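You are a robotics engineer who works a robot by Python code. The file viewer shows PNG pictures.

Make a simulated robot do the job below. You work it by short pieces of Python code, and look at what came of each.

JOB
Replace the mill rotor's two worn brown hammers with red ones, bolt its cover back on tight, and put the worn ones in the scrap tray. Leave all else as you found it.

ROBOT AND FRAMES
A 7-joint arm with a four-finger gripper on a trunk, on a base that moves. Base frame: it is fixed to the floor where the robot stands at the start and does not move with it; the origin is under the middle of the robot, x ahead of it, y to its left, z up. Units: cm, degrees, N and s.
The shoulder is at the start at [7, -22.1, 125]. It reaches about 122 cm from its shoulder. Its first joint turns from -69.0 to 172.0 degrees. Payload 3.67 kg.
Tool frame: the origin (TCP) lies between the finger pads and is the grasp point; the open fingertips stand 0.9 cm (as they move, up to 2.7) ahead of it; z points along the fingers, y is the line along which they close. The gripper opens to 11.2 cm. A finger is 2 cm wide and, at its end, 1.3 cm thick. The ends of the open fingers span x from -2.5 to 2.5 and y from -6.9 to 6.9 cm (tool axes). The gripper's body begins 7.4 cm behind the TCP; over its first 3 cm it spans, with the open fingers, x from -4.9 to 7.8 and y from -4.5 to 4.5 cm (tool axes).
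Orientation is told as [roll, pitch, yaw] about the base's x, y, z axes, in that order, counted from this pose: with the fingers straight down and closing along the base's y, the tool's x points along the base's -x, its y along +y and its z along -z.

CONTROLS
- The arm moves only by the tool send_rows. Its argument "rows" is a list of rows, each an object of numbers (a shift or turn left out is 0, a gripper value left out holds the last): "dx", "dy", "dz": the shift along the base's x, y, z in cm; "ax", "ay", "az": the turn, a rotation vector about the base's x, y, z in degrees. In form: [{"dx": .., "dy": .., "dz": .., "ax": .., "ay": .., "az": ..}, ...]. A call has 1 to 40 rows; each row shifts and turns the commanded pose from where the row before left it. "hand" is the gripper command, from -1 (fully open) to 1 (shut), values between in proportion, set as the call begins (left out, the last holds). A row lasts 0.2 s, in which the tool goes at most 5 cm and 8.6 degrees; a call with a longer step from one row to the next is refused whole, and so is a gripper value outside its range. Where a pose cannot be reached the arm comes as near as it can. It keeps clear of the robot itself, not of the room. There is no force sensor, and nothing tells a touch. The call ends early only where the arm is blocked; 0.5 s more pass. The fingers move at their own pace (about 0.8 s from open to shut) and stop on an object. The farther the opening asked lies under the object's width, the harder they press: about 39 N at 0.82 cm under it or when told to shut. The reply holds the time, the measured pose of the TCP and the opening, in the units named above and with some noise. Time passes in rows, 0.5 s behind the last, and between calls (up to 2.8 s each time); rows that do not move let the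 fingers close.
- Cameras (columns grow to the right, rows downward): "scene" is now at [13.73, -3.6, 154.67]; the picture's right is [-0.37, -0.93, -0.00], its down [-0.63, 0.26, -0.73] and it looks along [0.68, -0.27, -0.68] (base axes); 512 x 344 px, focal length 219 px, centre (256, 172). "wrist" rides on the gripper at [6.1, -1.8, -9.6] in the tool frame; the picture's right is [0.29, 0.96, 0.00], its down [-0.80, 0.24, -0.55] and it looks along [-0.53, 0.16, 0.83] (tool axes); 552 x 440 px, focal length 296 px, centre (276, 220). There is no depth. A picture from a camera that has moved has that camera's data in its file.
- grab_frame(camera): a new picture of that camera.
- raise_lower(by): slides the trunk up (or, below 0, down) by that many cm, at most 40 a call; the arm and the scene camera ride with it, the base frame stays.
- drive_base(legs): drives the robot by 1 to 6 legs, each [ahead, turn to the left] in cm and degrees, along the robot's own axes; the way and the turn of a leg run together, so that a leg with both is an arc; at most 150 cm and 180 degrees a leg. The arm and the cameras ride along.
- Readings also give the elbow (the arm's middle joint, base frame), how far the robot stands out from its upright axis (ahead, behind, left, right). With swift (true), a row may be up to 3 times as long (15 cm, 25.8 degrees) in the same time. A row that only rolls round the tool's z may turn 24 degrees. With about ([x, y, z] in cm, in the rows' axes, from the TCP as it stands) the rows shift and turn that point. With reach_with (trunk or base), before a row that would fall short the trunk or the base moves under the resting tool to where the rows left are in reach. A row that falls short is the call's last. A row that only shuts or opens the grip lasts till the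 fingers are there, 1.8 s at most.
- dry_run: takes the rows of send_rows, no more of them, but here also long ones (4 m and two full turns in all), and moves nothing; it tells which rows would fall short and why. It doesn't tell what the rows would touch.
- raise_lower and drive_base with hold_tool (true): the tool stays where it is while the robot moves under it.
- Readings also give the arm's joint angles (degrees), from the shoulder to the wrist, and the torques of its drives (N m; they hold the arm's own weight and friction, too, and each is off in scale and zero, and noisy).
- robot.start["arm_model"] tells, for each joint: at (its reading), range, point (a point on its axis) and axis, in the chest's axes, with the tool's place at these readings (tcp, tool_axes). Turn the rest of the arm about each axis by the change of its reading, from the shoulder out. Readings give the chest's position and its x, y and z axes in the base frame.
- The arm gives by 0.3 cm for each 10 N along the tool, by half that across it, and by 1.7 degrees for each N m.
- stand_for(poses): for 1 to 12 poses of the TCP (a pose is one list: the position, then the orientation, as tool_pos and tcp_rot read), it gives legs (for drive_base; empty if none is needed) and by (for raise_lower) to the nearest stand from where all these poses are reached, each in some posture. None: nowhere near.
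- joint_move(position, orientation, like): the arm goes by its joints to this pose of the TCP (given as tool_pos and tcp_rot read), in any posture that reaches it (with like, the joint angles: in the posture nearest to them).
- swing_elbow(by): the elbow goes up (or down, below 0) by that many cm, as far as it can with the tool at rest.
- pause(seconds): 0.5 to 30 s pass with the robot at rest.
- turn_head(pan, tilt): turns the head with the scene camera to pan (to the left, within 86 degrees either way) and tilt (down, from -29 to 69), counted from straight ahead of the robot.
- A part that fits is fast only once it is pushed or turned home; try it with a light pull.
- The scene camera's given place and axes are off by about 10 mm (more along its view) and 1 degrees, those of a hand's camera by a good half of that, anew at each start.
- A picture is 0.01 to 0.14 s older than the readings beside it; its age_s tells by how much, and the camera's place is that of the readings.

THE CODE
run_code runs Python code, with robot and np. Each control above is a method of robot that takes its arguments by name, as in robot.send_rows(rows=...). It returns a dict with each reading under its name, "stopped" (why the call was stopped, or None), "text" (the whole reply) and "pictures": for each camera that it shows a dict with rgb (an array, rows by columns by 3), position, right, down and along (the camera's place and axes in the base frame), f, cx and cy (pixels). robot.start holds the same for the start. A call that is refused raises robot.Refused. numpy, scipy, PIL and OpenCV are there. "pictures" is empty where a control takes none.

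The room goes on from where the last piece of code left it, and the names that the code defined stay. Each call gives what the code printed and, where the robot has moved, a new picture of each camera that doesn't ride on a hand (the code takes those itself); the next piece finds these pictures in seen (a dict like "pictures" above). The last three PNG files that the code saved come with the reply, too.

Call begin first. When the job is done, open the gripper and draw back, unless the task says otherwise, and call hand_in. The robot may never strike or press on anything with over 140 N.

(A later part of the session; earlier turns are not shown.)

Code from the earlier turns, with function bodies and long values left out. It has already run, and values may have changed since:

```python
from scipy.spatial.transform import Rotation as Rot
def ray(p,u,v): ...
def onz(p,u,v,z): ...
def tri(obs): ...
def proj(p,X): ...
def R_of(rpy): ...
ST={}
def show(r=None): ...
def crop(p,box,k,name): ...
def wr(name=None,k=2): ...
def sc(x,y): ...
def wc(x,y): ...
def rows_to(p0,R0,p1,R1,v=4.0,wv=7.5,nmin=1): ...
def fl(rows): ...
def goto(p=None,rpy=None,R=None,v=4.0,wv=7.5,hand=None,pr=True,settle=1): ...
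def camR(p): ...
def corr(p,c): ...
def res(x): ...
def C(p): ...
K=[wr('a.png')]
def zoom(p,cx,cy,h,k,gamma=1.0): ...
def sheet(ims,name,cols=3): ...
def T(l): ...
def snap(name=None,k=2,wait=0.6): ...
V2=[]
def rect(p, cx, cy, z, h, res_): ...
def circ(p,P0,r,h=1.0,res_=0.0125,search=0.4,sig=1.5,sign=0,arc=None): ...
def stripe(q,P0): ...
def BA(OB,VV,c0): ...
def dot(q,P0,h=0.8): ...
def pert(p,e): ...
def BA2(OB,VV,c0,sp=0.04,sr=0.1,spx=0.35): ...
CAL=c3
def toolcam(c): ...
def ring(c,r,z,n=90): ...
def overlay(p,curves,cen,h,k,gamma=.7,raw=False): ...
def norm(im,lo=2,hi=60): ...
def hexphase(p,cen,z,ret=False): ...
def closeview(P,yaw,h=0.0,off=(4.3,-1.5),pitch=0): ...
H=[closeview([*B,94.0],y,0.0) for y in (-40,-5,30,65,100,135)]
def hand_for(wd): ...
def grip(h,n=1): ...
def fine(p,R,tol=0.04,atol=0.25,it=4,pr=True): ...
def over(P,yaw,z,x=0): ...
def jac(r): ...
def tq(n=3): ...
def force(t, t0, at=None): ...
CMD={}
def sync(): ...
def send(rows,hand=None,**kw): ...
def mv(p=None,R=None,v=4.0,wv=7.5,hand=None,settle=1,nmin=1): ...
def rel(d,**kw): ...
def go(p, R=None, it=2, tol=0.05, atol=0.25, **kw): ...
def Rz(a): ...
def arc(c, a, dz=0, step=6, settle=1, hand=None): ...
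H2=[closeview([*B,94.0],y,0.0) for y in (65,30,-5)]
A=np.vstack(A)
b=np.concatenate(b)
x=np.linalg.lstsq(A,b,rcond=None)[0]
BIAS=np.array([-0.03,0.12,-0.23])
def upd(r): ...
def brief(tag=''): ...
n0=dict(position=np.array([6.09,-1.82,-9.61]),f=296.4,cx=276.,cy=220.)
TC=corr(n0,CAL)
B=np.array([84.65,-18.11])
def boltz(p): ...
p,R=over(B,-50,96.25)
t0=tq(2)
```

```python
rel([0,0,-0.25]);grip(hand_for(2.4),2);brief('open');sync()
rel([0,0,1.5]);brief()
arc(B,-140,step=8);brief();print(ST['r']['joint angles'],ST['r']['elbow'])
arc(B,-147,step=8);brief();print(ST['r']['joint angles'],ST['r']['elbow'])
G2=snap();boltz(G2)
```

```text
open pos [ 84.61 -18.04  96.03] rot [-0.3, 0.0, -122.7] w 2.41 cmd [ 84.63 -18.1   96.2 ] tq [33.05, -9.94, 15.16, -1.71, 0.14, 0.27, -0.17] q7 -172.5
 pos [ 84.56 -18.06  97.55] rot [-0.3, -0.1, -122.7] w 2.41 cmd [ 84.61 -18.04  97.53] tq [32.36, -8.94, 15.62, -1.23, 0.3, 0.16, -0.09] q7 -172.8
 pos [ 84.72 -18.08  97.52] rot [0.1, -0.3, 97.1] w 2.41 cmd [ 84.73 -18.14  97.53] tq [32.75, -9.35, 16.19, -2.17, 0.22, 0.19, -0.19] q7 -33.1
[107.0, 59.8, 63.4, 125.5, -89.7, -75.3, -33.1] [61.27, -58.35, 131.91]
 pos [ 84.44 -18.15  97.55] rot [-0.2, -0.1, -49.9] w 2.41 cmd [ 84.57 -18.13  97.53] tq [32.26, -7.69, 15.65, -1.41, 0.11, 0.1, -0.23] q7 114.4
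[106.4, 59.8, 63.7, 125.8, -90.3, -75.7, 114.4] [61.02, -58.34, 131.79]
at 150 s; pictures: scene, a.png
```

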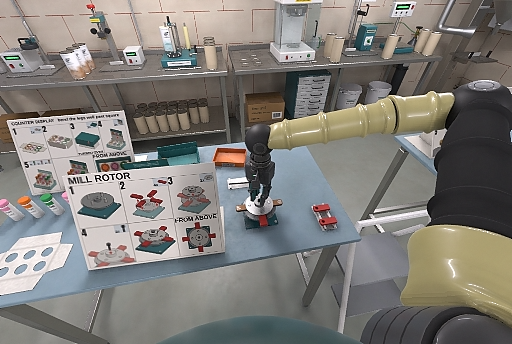

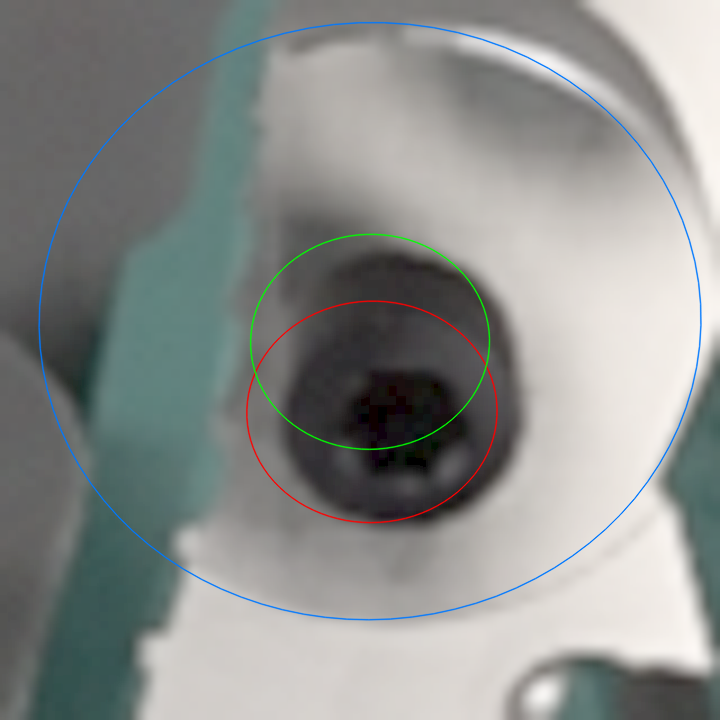

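```python
def roll(a,dz=0,step=20,hand=None,settle=1):
    n=int(np.ceil(abs(a)/step))
    r=send([dict(az=a/n)]*n+([dict(dz=dz)] if dz else [])+[dict(dx=0)]*settle,hand)
    CMD['R']=Rz(a)@CMD['R'];CMD['p']=CMD['p']+[0,0,dz];return r
roll(-35)
p,R=over(B,-85,96.9);go(p,R,it=1);rel([0,0,-0.72]);brief('open');p_a=ST['pos'].copy();t0=tq(1)
grip(1,2);brief('shut');d=ST['pos']-p_a;print(d,force(tq(1),t0))
for i in range(3):
    roll(100,dz=0.035,step=12.5);brief()
t0=tq(2)
rel([0,0,0.25],settle=2);brief('pull');print(force(tq(2),t0))
rel([0,0,-0.25]);grip(hand_for(2.4),2);brief('open')
G2=snap();boltz(G2)
```

```text
open pos [ 84.48 -18.3   96.23] rot [0.1, -0.2, -85.2] w 2.41 cmd [ 84.65 -18.11  96.18] tq [32.22, -8.56, 15.7, -1.62, 0.17, 0.14, -0.08] q7 149.9
shut pos [ 84.73 -18.13  96.2 ] rot [0.1, 0.1, -85.1] w 0.73 cmd [ 84.65 -18.11  96.18] tq [31.73, -5.92, 14.15, -0.87, 0.2, -0.69, -0.18] q7 149.8
[ 0.25  0.17 -0.03] [ 2.8  3.7 -1.1]
 pos [ 84.74 -18.14  96.23] rot [0.5, -0.2, 14.7] w 0.73 cmd [ 84.65 -18.11  96.22] tq [32.85, -6.09, 14.33, -1.99, 0.13, -1.22, -0.11] q7 49.5
 pos [ 84.64 -18.08  96.33] rot [0.0, -0.3, 114.9] w 0.73 cmd [ 84.65 -18.11  96.25] tq [32.31, -6.99, 14.47, -1.13, 0.34, -1.06, -0.12] q7 -50.6
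 pos [ 84.63 -18.06  96.36] rot [0.2, 0.0, -145.2] w 0.73 cmd [ 84.65 -18.11  96.28] tq [31.97, -6.42, 14.38, -0.8, 0.65, -1.12, -0.17] q7 -150.0
pull pos [ 84.63 -18.07  96.36] rot [0.1, 0.1, -145.1] w 0.73 cmd [ 84.65 -18.11  96.54] tq [33.93, -6.49, 16.07, -0.92, 0.63, -1.03, -0.12] q7 -150.1
[ 1.   3.2 -4.5]
open pos [ 84.42 -18.3   96.28] rot [0.3, -0.2, -145.1] w 2.45 cmd [ 84.65 -18.11  96.28] tq [33.23, -9.01, 15.41, -1.6, 0.27, 0.1, -0.07] q7 -150.0
at 166 s; pictures: scene, a.png
```

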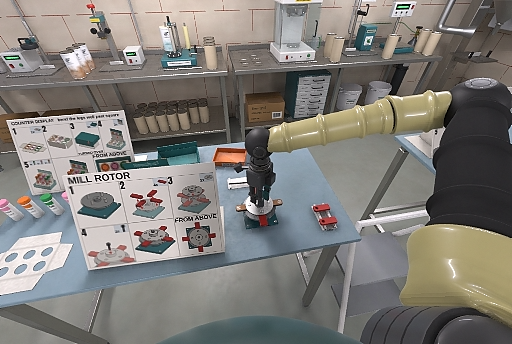

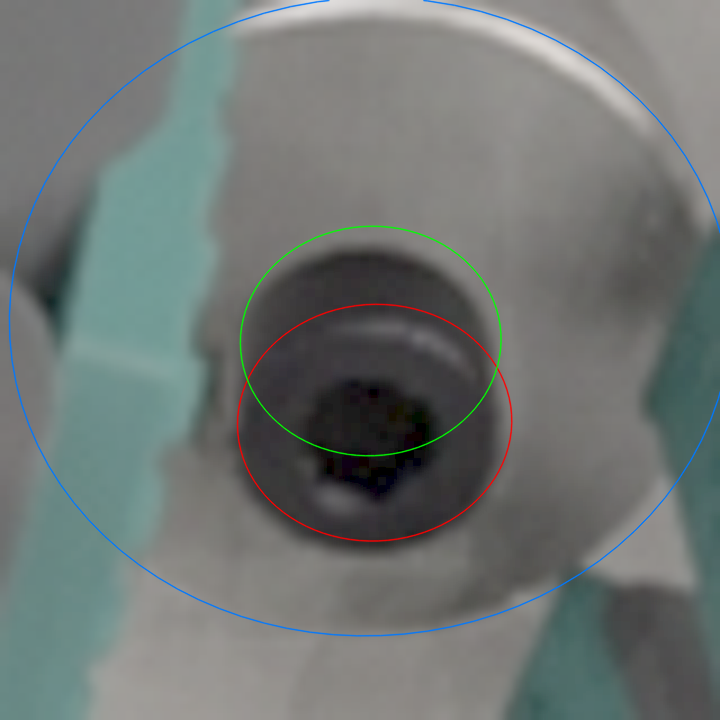

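```python
rel([0.22,0.2,0],settle=3);brief()
turned=545
def unstroke():
    global turned
    roll(-300,step=22,settle=2);a=ST['pos'].copy()
    grip(1,2);b=ST['pos'].copy()
    for i in range(2): roll(150,dz=0.052,step=15)
    turned+=300
    t0=tq(2);c=ST['pos'].copy()
    rel([0,0,0.3],settle=2);f=force(tq(2),t0);up=ST['pos'][2]-c[2]
    print(turned,'open',a.round(2),'shut',b.round(2),'end',c.round(2),'w',ST['w'],'pull',up.round(2),f,'cmdz',round(CMD['p'][2]-0.3,2))
    if up>0.17: return True
    rel([0,0,-0.3]);grip(hand_for(2.4),2);return False
for k in range(3):
    free=unstroke()
    if free: break
G2=snap();boltz(G2)
```

```text
pos [ 84.8  -17.99  96.35] rot [0.3, -0.2, -145.1] w 2.45 cmd [ 84.87 -17.91  96.28] tq [32.68, -8.44, 15.11, -1.23, 0.12, 0.25, -0.07] q7 -150.0
845 open [ 84.87 -17.86  96.29] shut [ 84.58 -18.12  96.33] end [ 84.75 -18.13  96.43] w 0.71 pull 0.01 [ 2.6  0.1 -6.3] cmdz 96.39
1145 open [ 85.01 -17.97  96.25] shut [ 84.66 -18.08  96.43] end [ 84.72 -17.93  96.43] w 0.4 pull 0.0 [ 1.2  1.7 -7.3] cmdz 96.49
1445 open [ 84.93 -17.97  96.46] shut [ 84.77 -18.08  96.42] end [ 84.68 -18.    96.66] w 0.35 pull 0.25 [ 1.4  3.8 -0.7] cmdz 96.6
at 206 s; pictures: scene, a.png
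```

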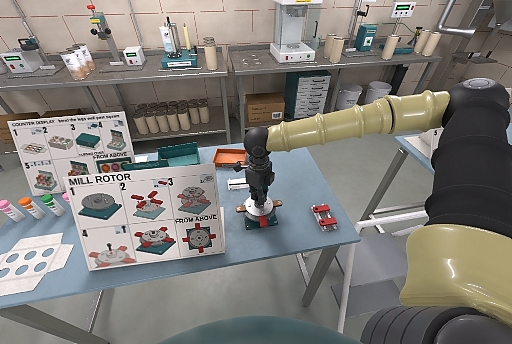

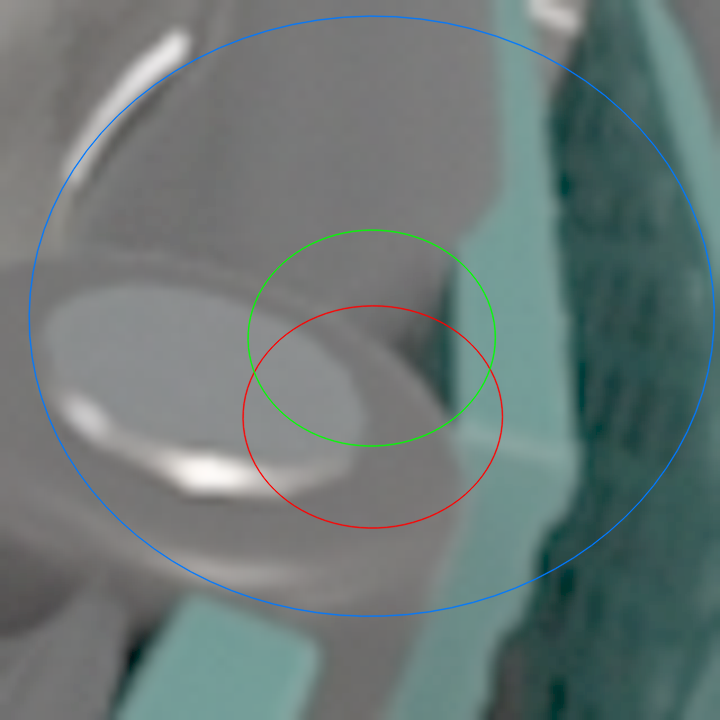

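```python
rel([-0.17,-0.15,0],settle=2);brief();t0=tq(2)
rel([0,0,0.6],v=0.3,settle=2);brief('up');print(force(tq(2),t0))
rel([0,0,-0.85],v=0.3,settle=2);brief('down');print(force(tq(2),t0))
grip(hand_for(2.4),2);brief('open')
rel([0,0,4]);roll(-145,hand=-1);brief()
G3=snap('b.png');boltz(G3)
```

```text
pos [ 84.73 -18.16  97.01] rot [0.1, -0.4, -145.3] w 0.35 cmd [ 84.7  -18.06  96.9 ] tq [32.83, -9.1, 15.23, -1.87, 0.22, 0.1, -0.16] q7 -150.2
up pos [ 84.58 -18.08  97.46] rot [0.1, -0.4, -145.3] w 0.35 cmd [ 84.7  -18.06  97.5 ] tq [31.94, -9.22, 15.4, -1.48, 0.23, 0.26, -0.18] q7 -150.2
[ 0.5  0.3 -0.6]
down pos [ 84.69 -18.09  96.53] rot [0.1, -0.3, -145.3] w 0.35 cmd [ 84.7  -18.06  96.65] tq [32.67, -9.33, 15.62, -0.14, 0.6, -0.14, -0.17] q7 -150.0
[ 2.4  1.3 -1.3]
open pos [ 84.64 -18.1   96.55] rot [0.0, -0.2, -145.2] w 2.41 cmd [ 84.7  -18.06  96.65] tq [32.83, -8.66, 15.63, -1.03, 0.29, 0.27, -0.13] q7 -150.0
 pos [ 84.68 -18.11 100.77] rot [-0.1, -0.4, 69.6] w 11.18 cmd [ 84.7  -18.06 100.65] tq [31.96, -11.19, 15.25, -2.91, 0.29, 0.24, -0.12] q7 -6.1
at 216 s; pictures: scene, b.png, a.png
```

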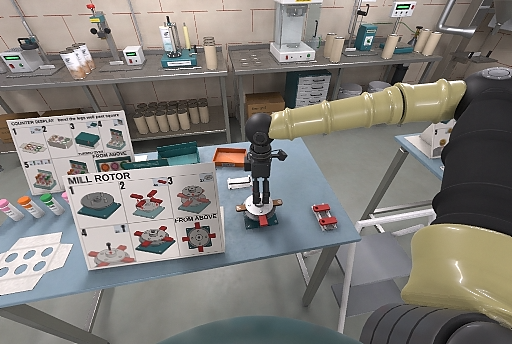

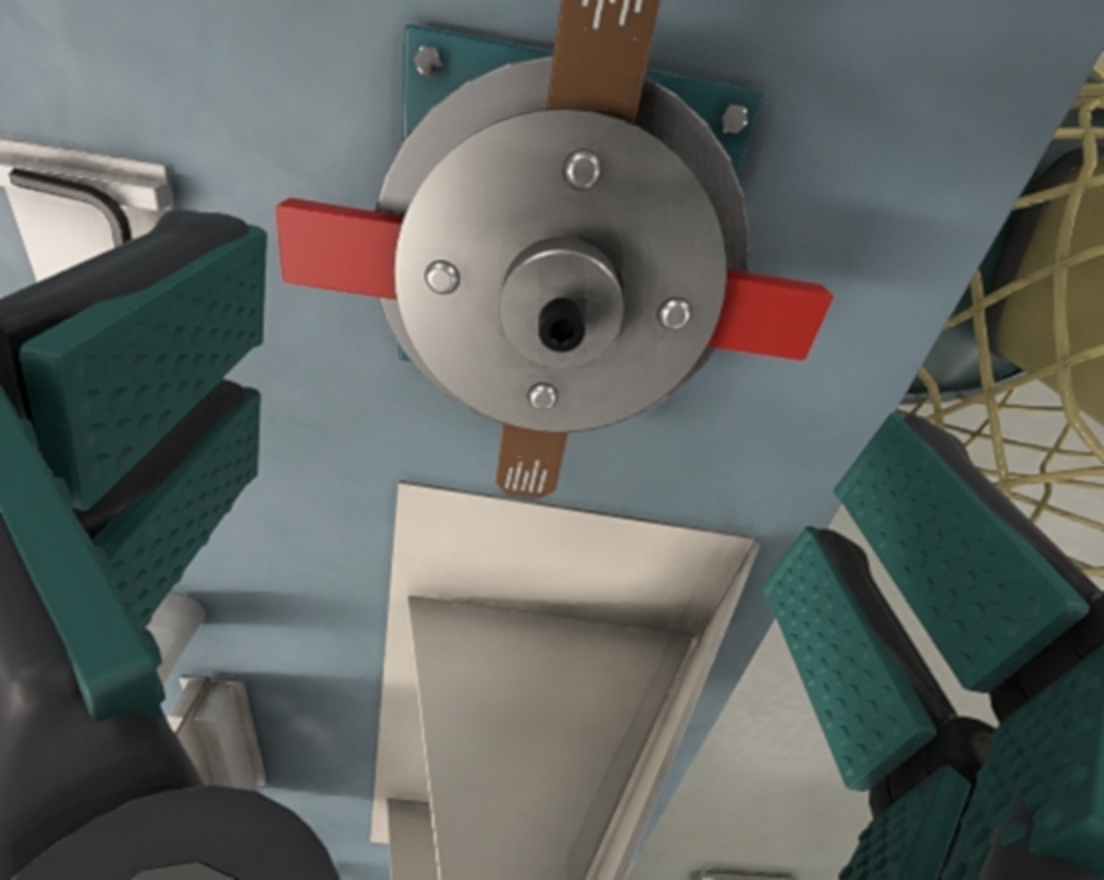

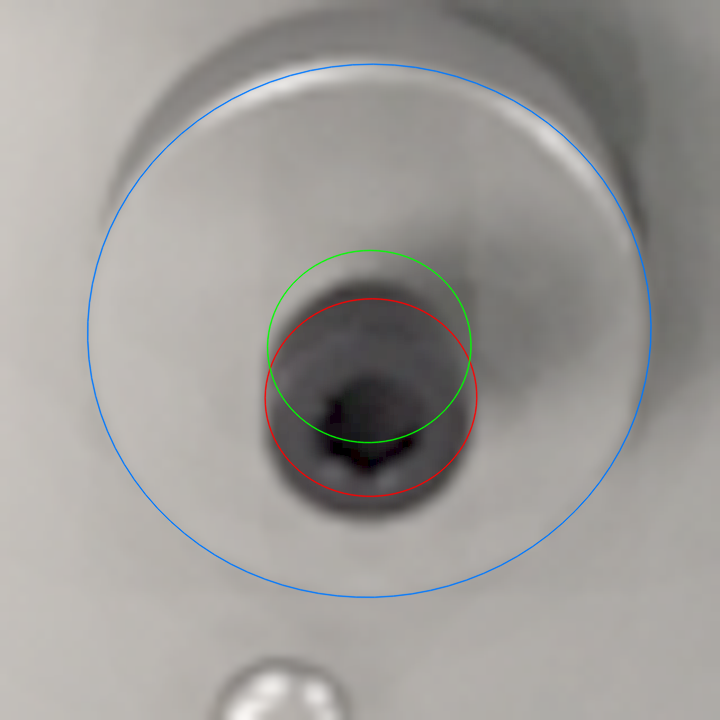

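```python
def go(p,R=None,it=2,tol=0.12,atol=0.4,gain=0.6,**kw):
    # free space only
    R=CMD['R'] if R is None else R;p=np.array(p,float)
    kw.setdefault('settle',3)
    mv(p+OFF,R,**kw)
    for i in range(it):
        e=p-ST['pos'];rv=Rot.from_matrix(R@R_of(ST['rpy']).T).as_rotvec(degrees=True)
        if np.linalg.norm(e)<tol and np.linalg.norm(rv)<atol: break
        if np.linalg.norm(e)>0.8 or np.linalg.norm(rv)>3: print('FAR OFF',e.round(2),rv.round(1));sync();break
        mv(CMD['p']+gain*e,Rot.from_rotvec(rv*gain,degrees=True).as_matrix()@CMD['R'],settle=3)
OFF=np.zeros(3)
p,R=over(B,78,97);go(p,R,hand=hand_for(5.0));brief()
rel([0,0,-2.05],v=1,settle=2);brief('down');t0=tq(2)
COV0=snap('a.png')
grip(1,2);brief('shut');print(force(tq(2),t0))
COV1=snap()
rel([0,0,0.4],v=0.2,settle=2);brief('up');print(force(tq(2),t0))
COV2=snap('b.png')
```

```text
pos [ 84.61 -18.13  96.97] rot [0.2, -0.1, 78.0] w 5.01 cmd [ 84.66 -18.01  96.86] tq [32.57, -10.24, 15.53, -2.3, 0.19, 0.16, -0.22] q7 -13.8
down pos [ 84.61 -18.15  94.99] rot [0.2, -0.1, 78.0] w 5.01 cmd [ 84.66 -18.01  94.81] tq [33.42, -9.21, 16.09, -0.99, 0.1, 0.21, -0.19] q7 -13.4
shut pos [ 84.8  -17.97  94.92] rot [-0.2, -0.1, 78.1] w 3.45 cmd [ 84.66 -18.01  94.81] tq [34.61, -8.95, 17.01, -1.69, 0.24, 0.21, -0.21] q7 -12.9
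[-0.  -0.1 -3.6]
up pos [ 84.65 -18.17  95.33] rot [-0.3, 0.0, 78.2] w 3.45 cmd [ 84.66 -18.01  95.21] tq [35.2, -11.2, 17.48, -0.7, 0.44, 0.68, -0.13] q7 -12.9
[ 0.5 -2.7 -3.2]
at 228 s; pictures: scene, a.png, b.png
```

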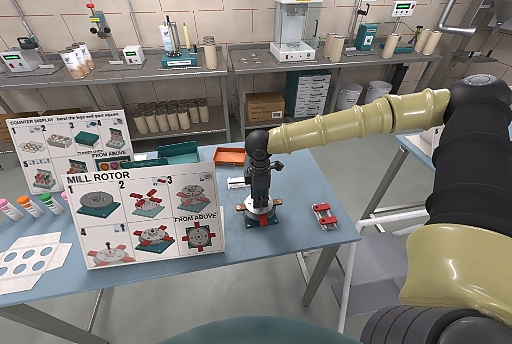

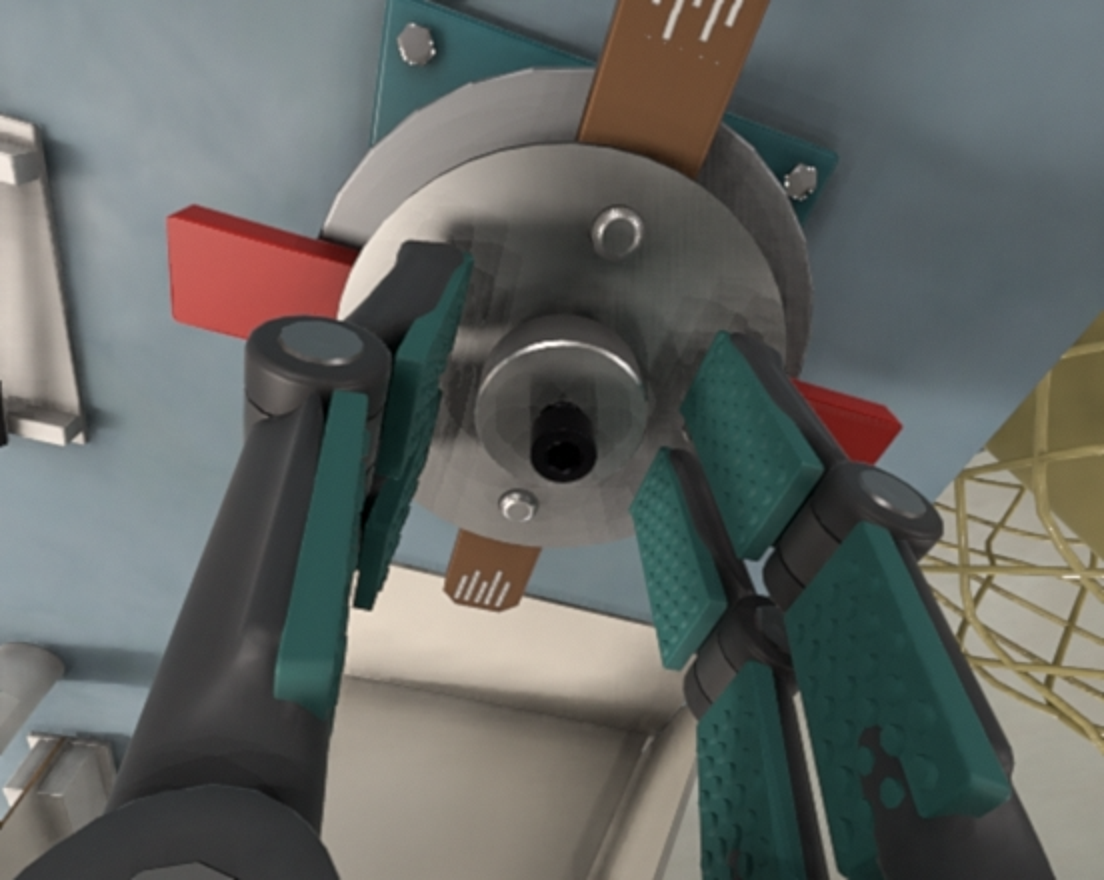

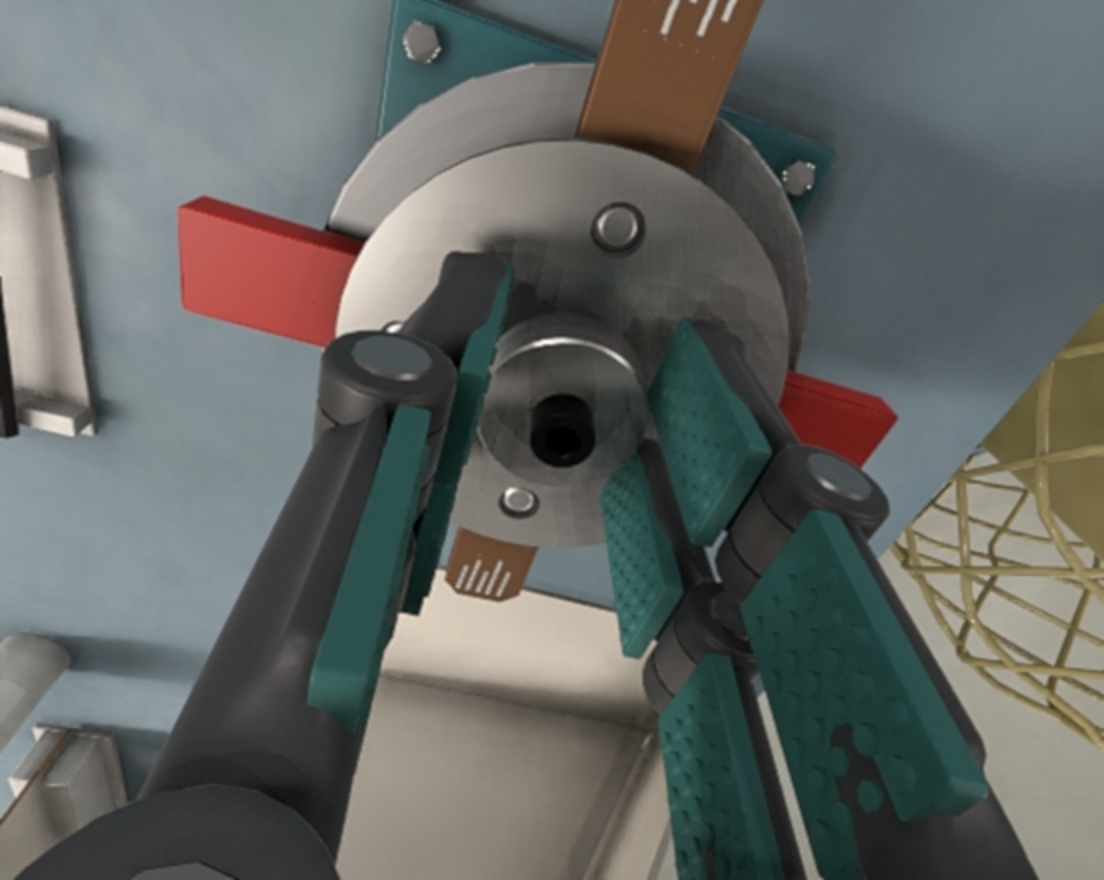

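```python
rel([0,0,0.5],v=0.2,settle=2);brief('up');print(force(tq(2),t0));COV3=snap()
rel([0,0,1.0],v=0.3,settle=2);brief('up');print(force(tq(2),t0));COV4=snap()
rel([0,0,4.0],v=0.7,settle=2);brief('up');print(force(tq(2),t0))
COV5=snap('b.png')
sp=robot.grab_frame(camera='scene')['pictures']['scene']
crop(sp,(220,150,300,235),10,'a.png')
```

```text
up pos [ 84.71 -18.13  95.69] rot [-0.2, -0.1, 78.2] w 3.45 cmd [ 84.66 -18.01  95.71] tq [34.92, -9.64, 16.86, -0.69, 0.07, 0.1, -0.07] q7 -13.2
[ 0.1  0.1 -4.2]
up pos [ 84.7  -18.09  96.8 ] rot [-0.2, -0.1, 78.2] w 3.45 cmd [ 84.66 -18.01  96.71] tq [34.28, -10.27, 17.86, -1.97, 0.18, 0.19, -0.16] q7 -13.4
[-0.2  0.1 -2.7]
up pos [ 84.59 -18.06 100.81] rot [-0.2, -0.1, 78.2] w 3.45 cmd [ 84.66 -18.01 100.71] tq [34.15, -11.72, 16.74, -3.62, 0.16, 0.26, -0.17] q7 -14.3
[-0.4  0.3 -3.4]
at 237 s; pictures: scene, b.png, a.png
```

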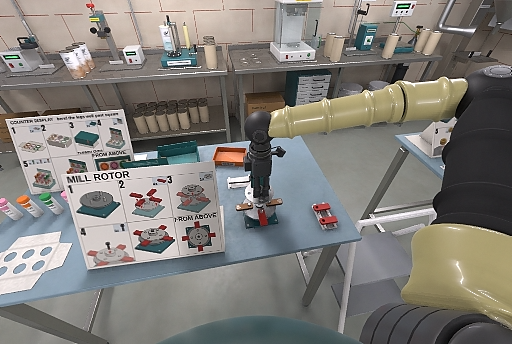

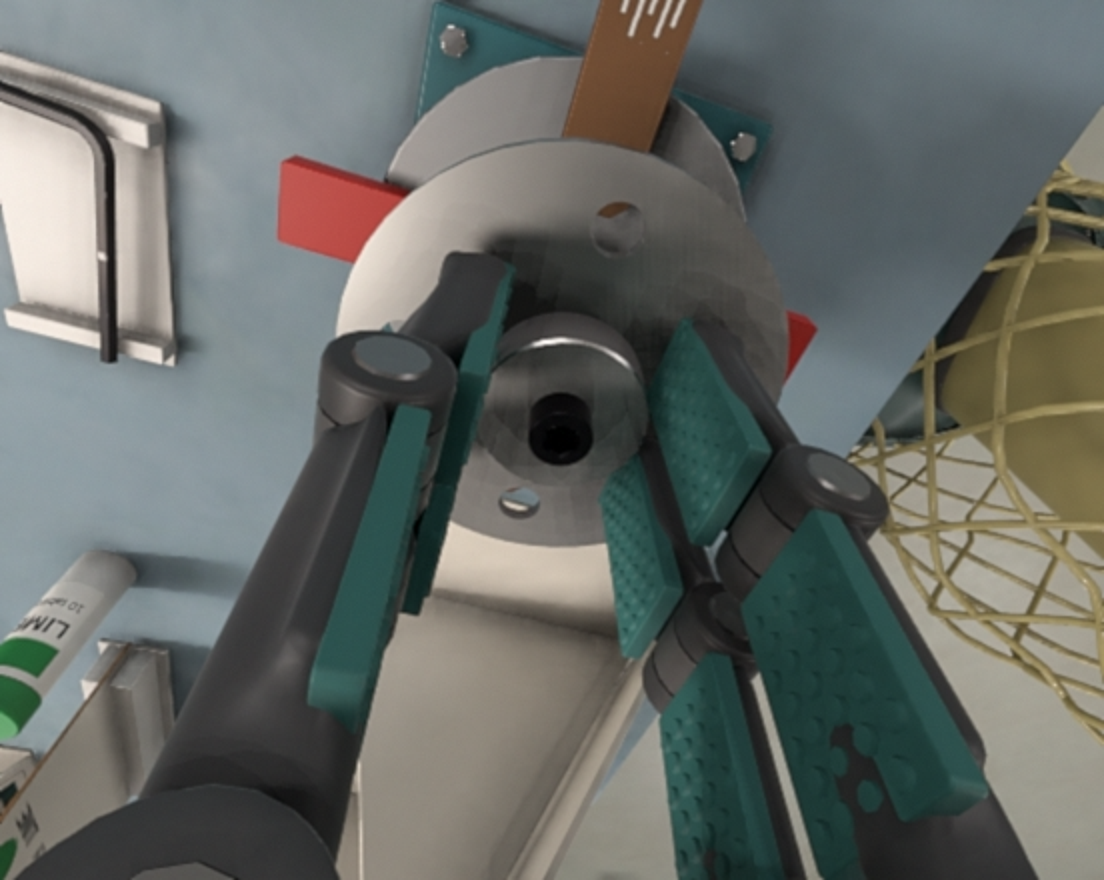

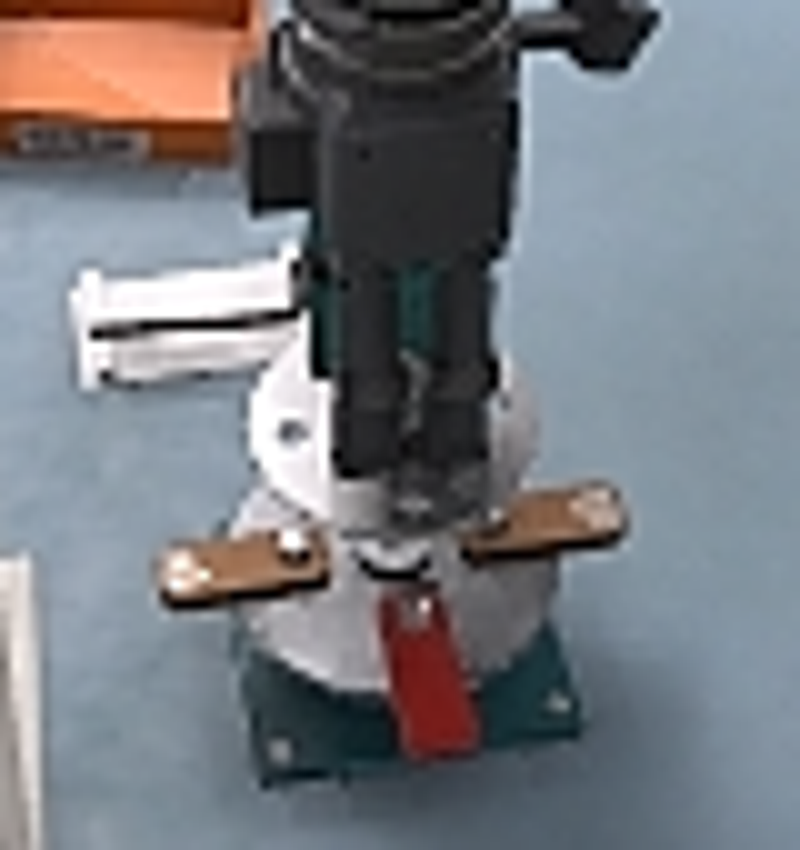

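```python
CP=np.array([94.0,-37.0])
mv([*CP,100.7],v=2.5);mv([*CP,93],v=1.5,settle=3);brief()
t0=tq(2);ims=[];ref=snap(wait=0)
for z in (92,91,90.5,90.1,89.8):
    mv([*CP,z],v=0.3,settle=2);f=force(tq(1),t0);print(z,ST['pos'].round(2),f)
    ims.append(zoom(wr(),281,205,50,4,.6))
    if f[2]>6: break
sheet(ims,'a.png',cols=3);wr('b.png')
```

```text
pos [ 93.94 -36.99  93.13] rot [-0.2, -0.1, 78.2] w 3.45 cmd [ 94. -37.  93.] tq [34.92, -12.82, 18.81, -1.79, 0.25, 0.21, -0.12] q7 -40.4
92 [ 94.04 -37.14  92.14] [-0.1  0.5  0.3]
91 [ 93.98 -37.12  91.41] [-0.1  0.   0.6]
90.5 [ 93.9  -37.19  90.74] [ 0.3 -0.  -0.1]
90.1 [ 94.09 -37.14  90.21] [0.5 0.  0.5]
89.8 [ 93.95 -37.03  90.04] [0.3 0.2 0.5]
at 250 s; pictures: scene, a.png, b.png
```

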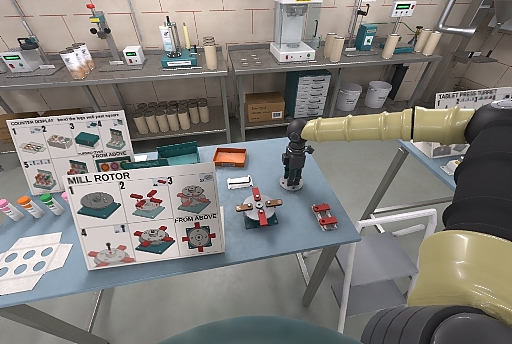

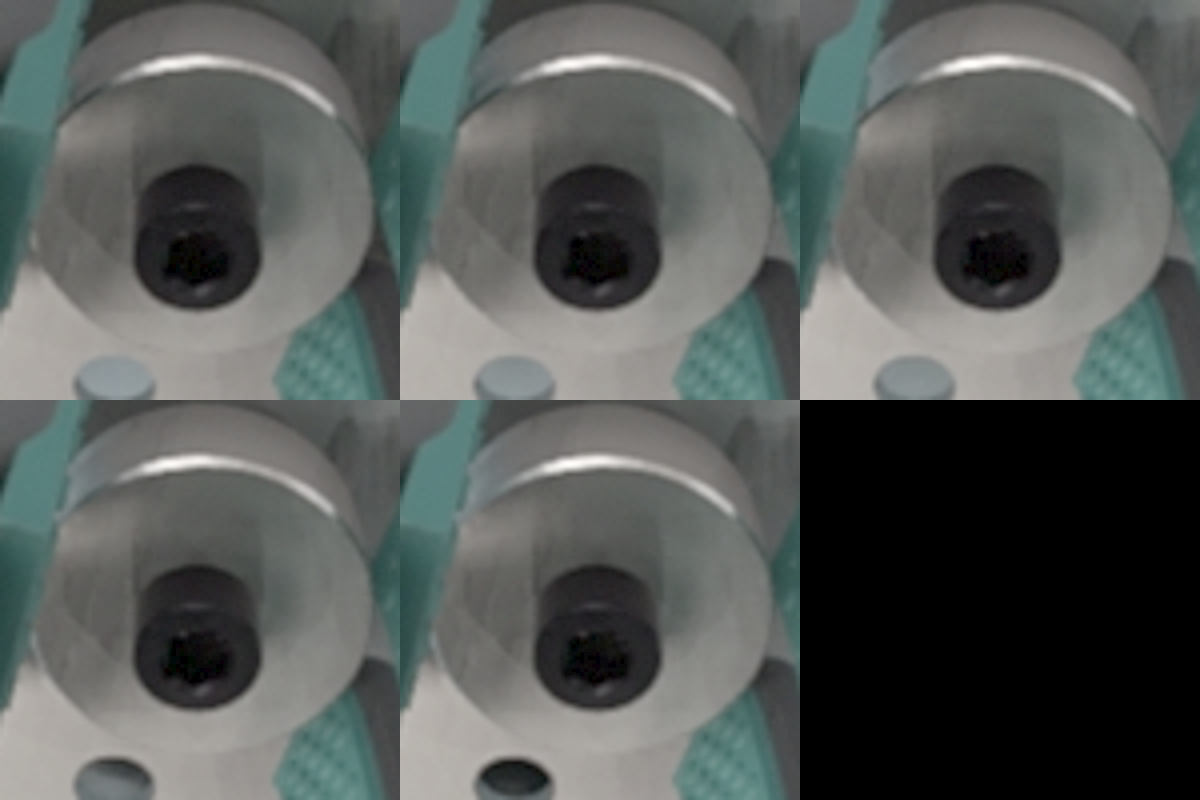

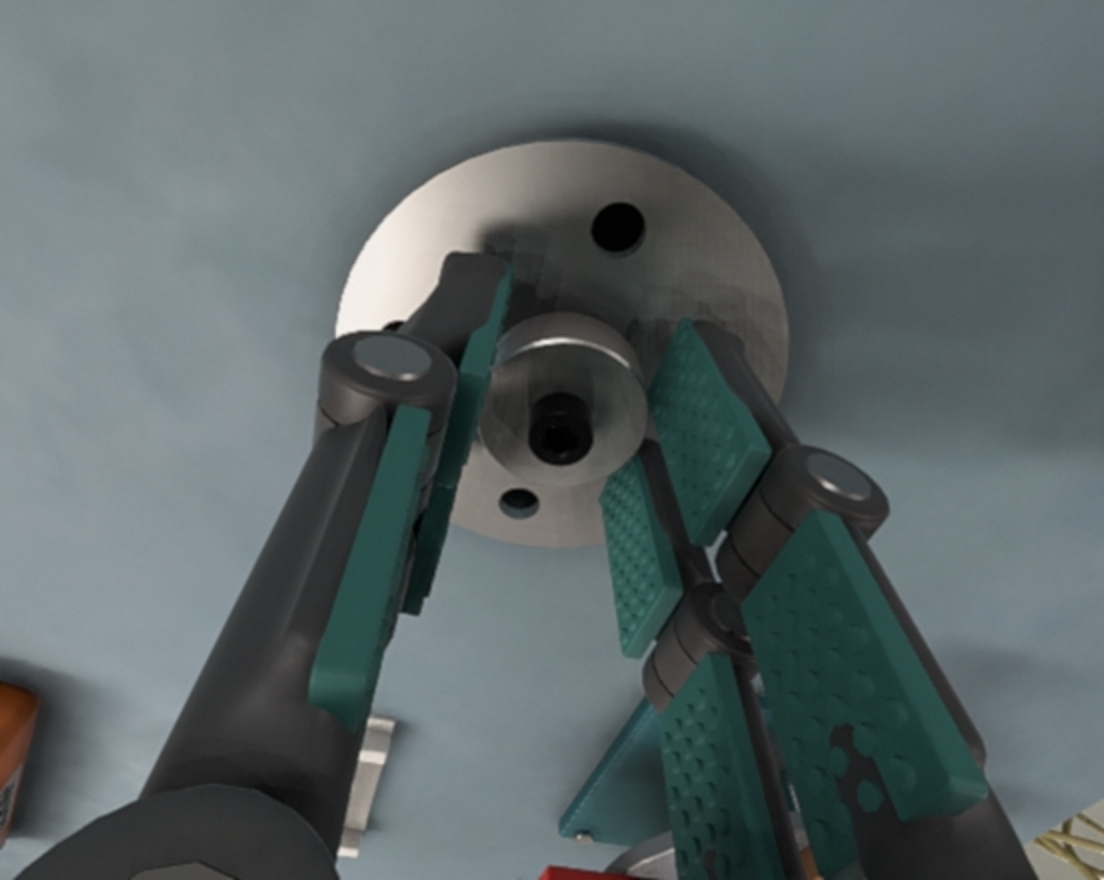

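```python
ims=[]
for k in range(9):
    rel([0,0,-0.17],settle=2);f=force(tq(1),t0);print(CMD['p'][2].round(2),ST['pos'].round(2),f)
    ims.append(zoom(wr(),281,205,50,4,.6))
    if f[2]>4.5: break
sheet(ims,'a.png',cols=3)
```

```text
89.63 [ 94.11 -36.94  89.74] [ 0.2 -0.1  0.2]
89.46 [ 94.07 -37.17  89.62] [-0.1 -0.1  0.9]
89.29 [ 94.03 -37.04  89.35] [0.  0.3 1.7]
89.12 [ 93.92 -37.09  89.34] [-0.5  0.1  5.5]
at 254 s; pictures: scene, a.png
```

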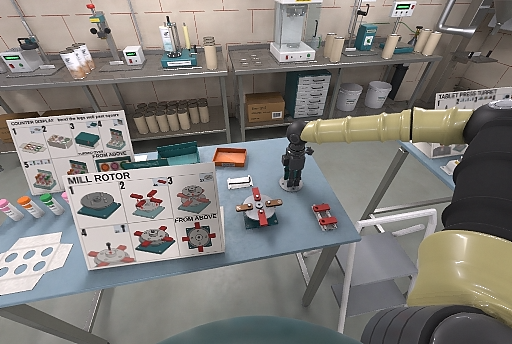

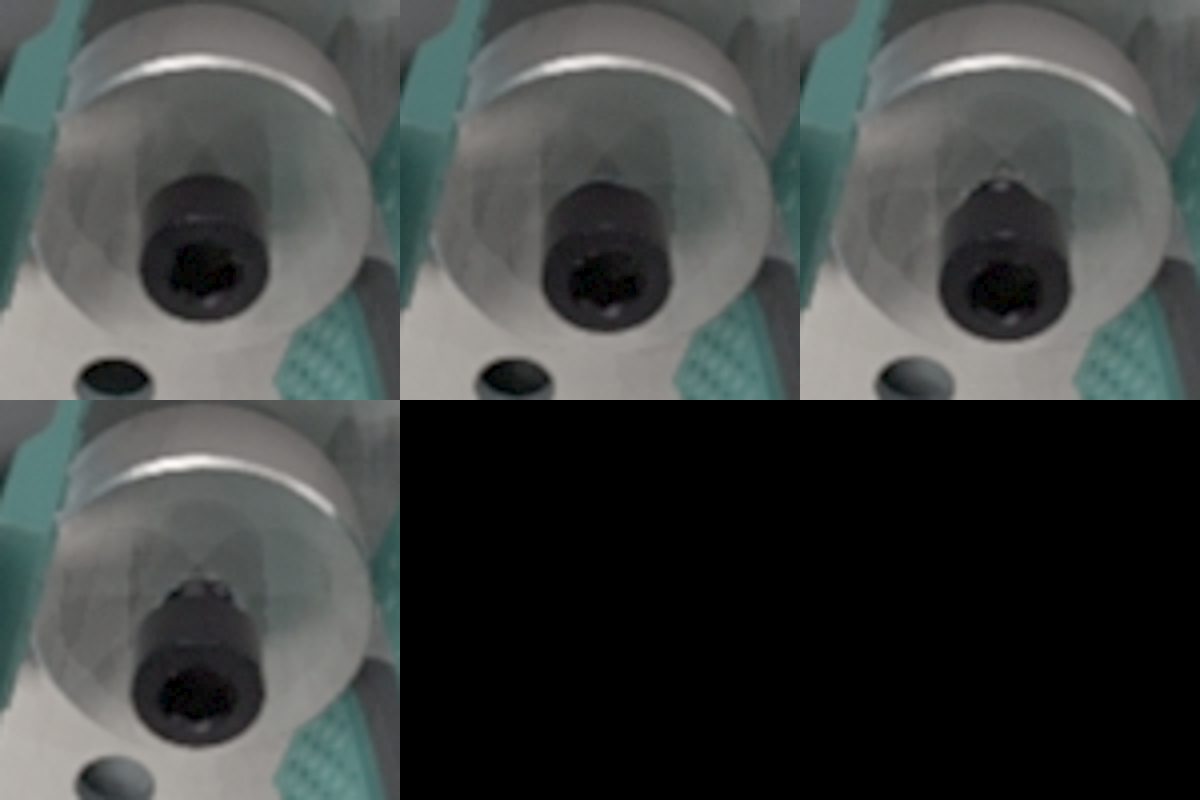

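```python
rel([0,0,0.07]);COVT=snap();COVT['cmd']=CMD['p'].copy()
grip(hand_for(5.2),2);COVT2=snap();rel([0,0,3],v=1.5);rel([0,0,8],hand=-1)
go([*B,99],R_of([0,0,78]));O=[snap('a.png')]
roll(-70);O.append(snap())
roll(140);O.append(snap('b.png'))
roll(-70)
go([73,-39,99],R_of([0,0,78]));brief();RK=[snap('c.png')]
print(ST['r']['joint angles'],ST['r']['elbow'])
```

```text
pos [ 72.93 -39.06  99.11] rot [-0.2, 0.3, 78.3] w 11.17 cmd [ 73.01 -39.01  99.04] tq [14.34, -19.15, 14.87, 0.42, 0.27, 0.18, -0.23] q7 -37.6
[119.4, 93.1, 55.8, 132.9, -94.7, -87.7, -37.6] [34.0, -67.58, 124.06]
at 274 s; pictures: scene, a.png, b.png, c.png
```

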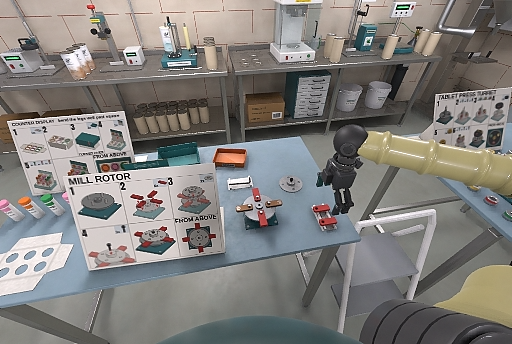

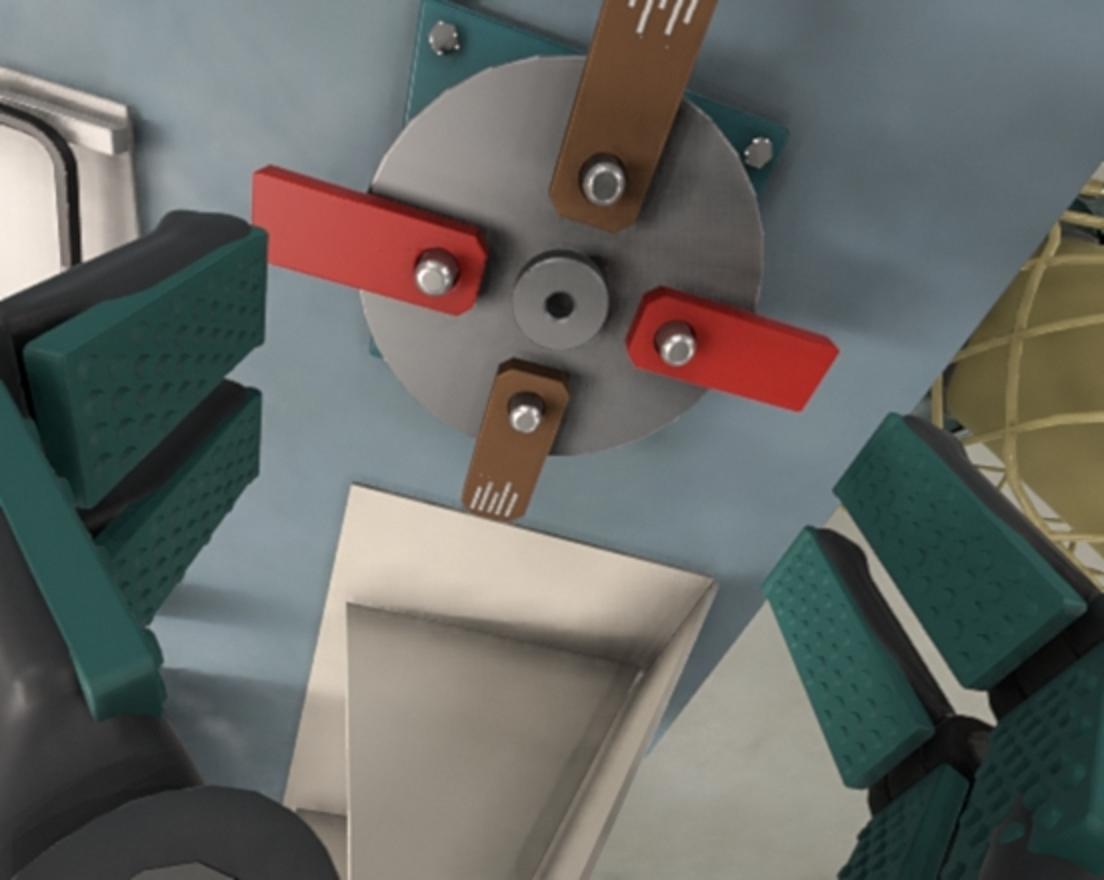

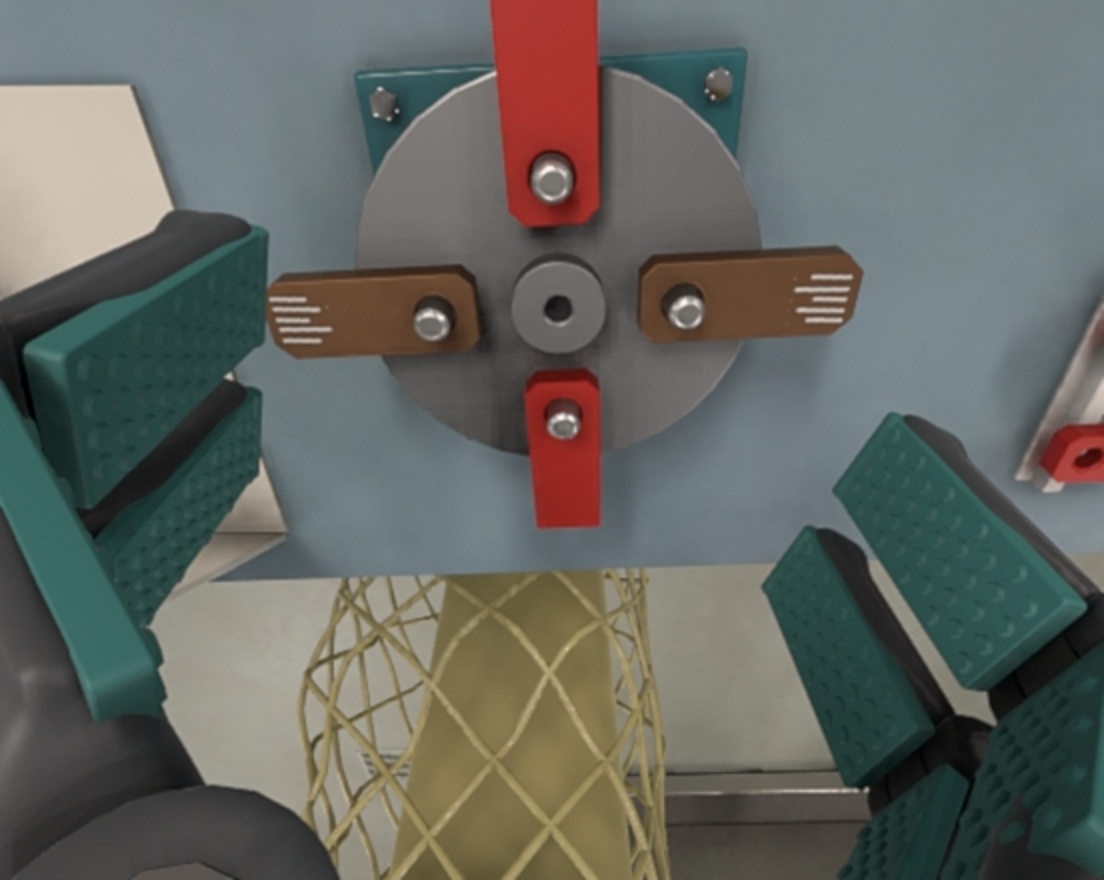

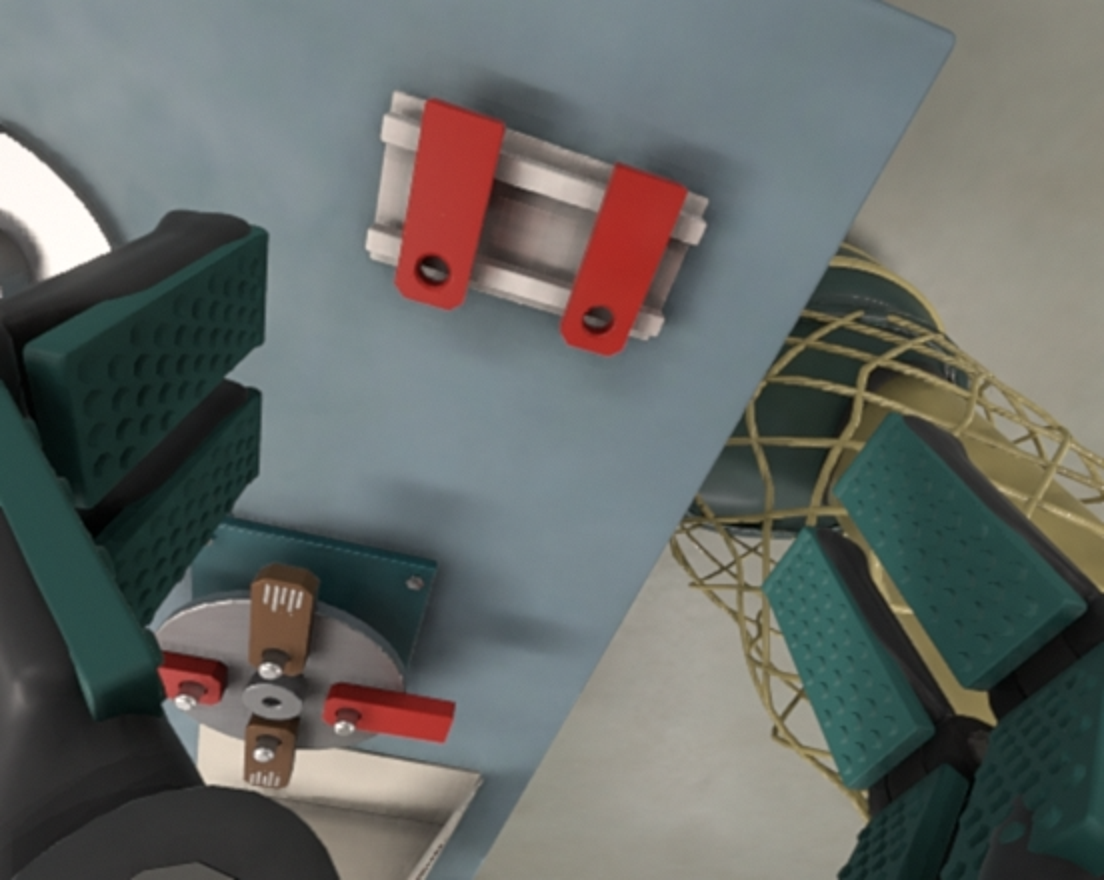

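```python
r=upd(robot.swing_elbow(by=22));print(r['joint angles'],r['elbow'],r['stopped']);sync()
go([73,-40,96],R_of([0,0,10]));RK.append(snap('a.png'))
go([73,-40,96],R_of([0,0,150]));RK.append(snap('b.png'))
print(ST['r']['joint angles'],ST['r']['elbow'])
```

```text
[119.4, 92.9, 53.4, 132.7, -96.3, -85.7, -37.5] [34.54, -67.52, 125.52] None
[118.9, 93.3, 49.7, 131.3, -98.8, -82.5, -110.4] [34.11, -67.58, 124.85]
at 289 s; pictures: scene, a.png, b.png
```

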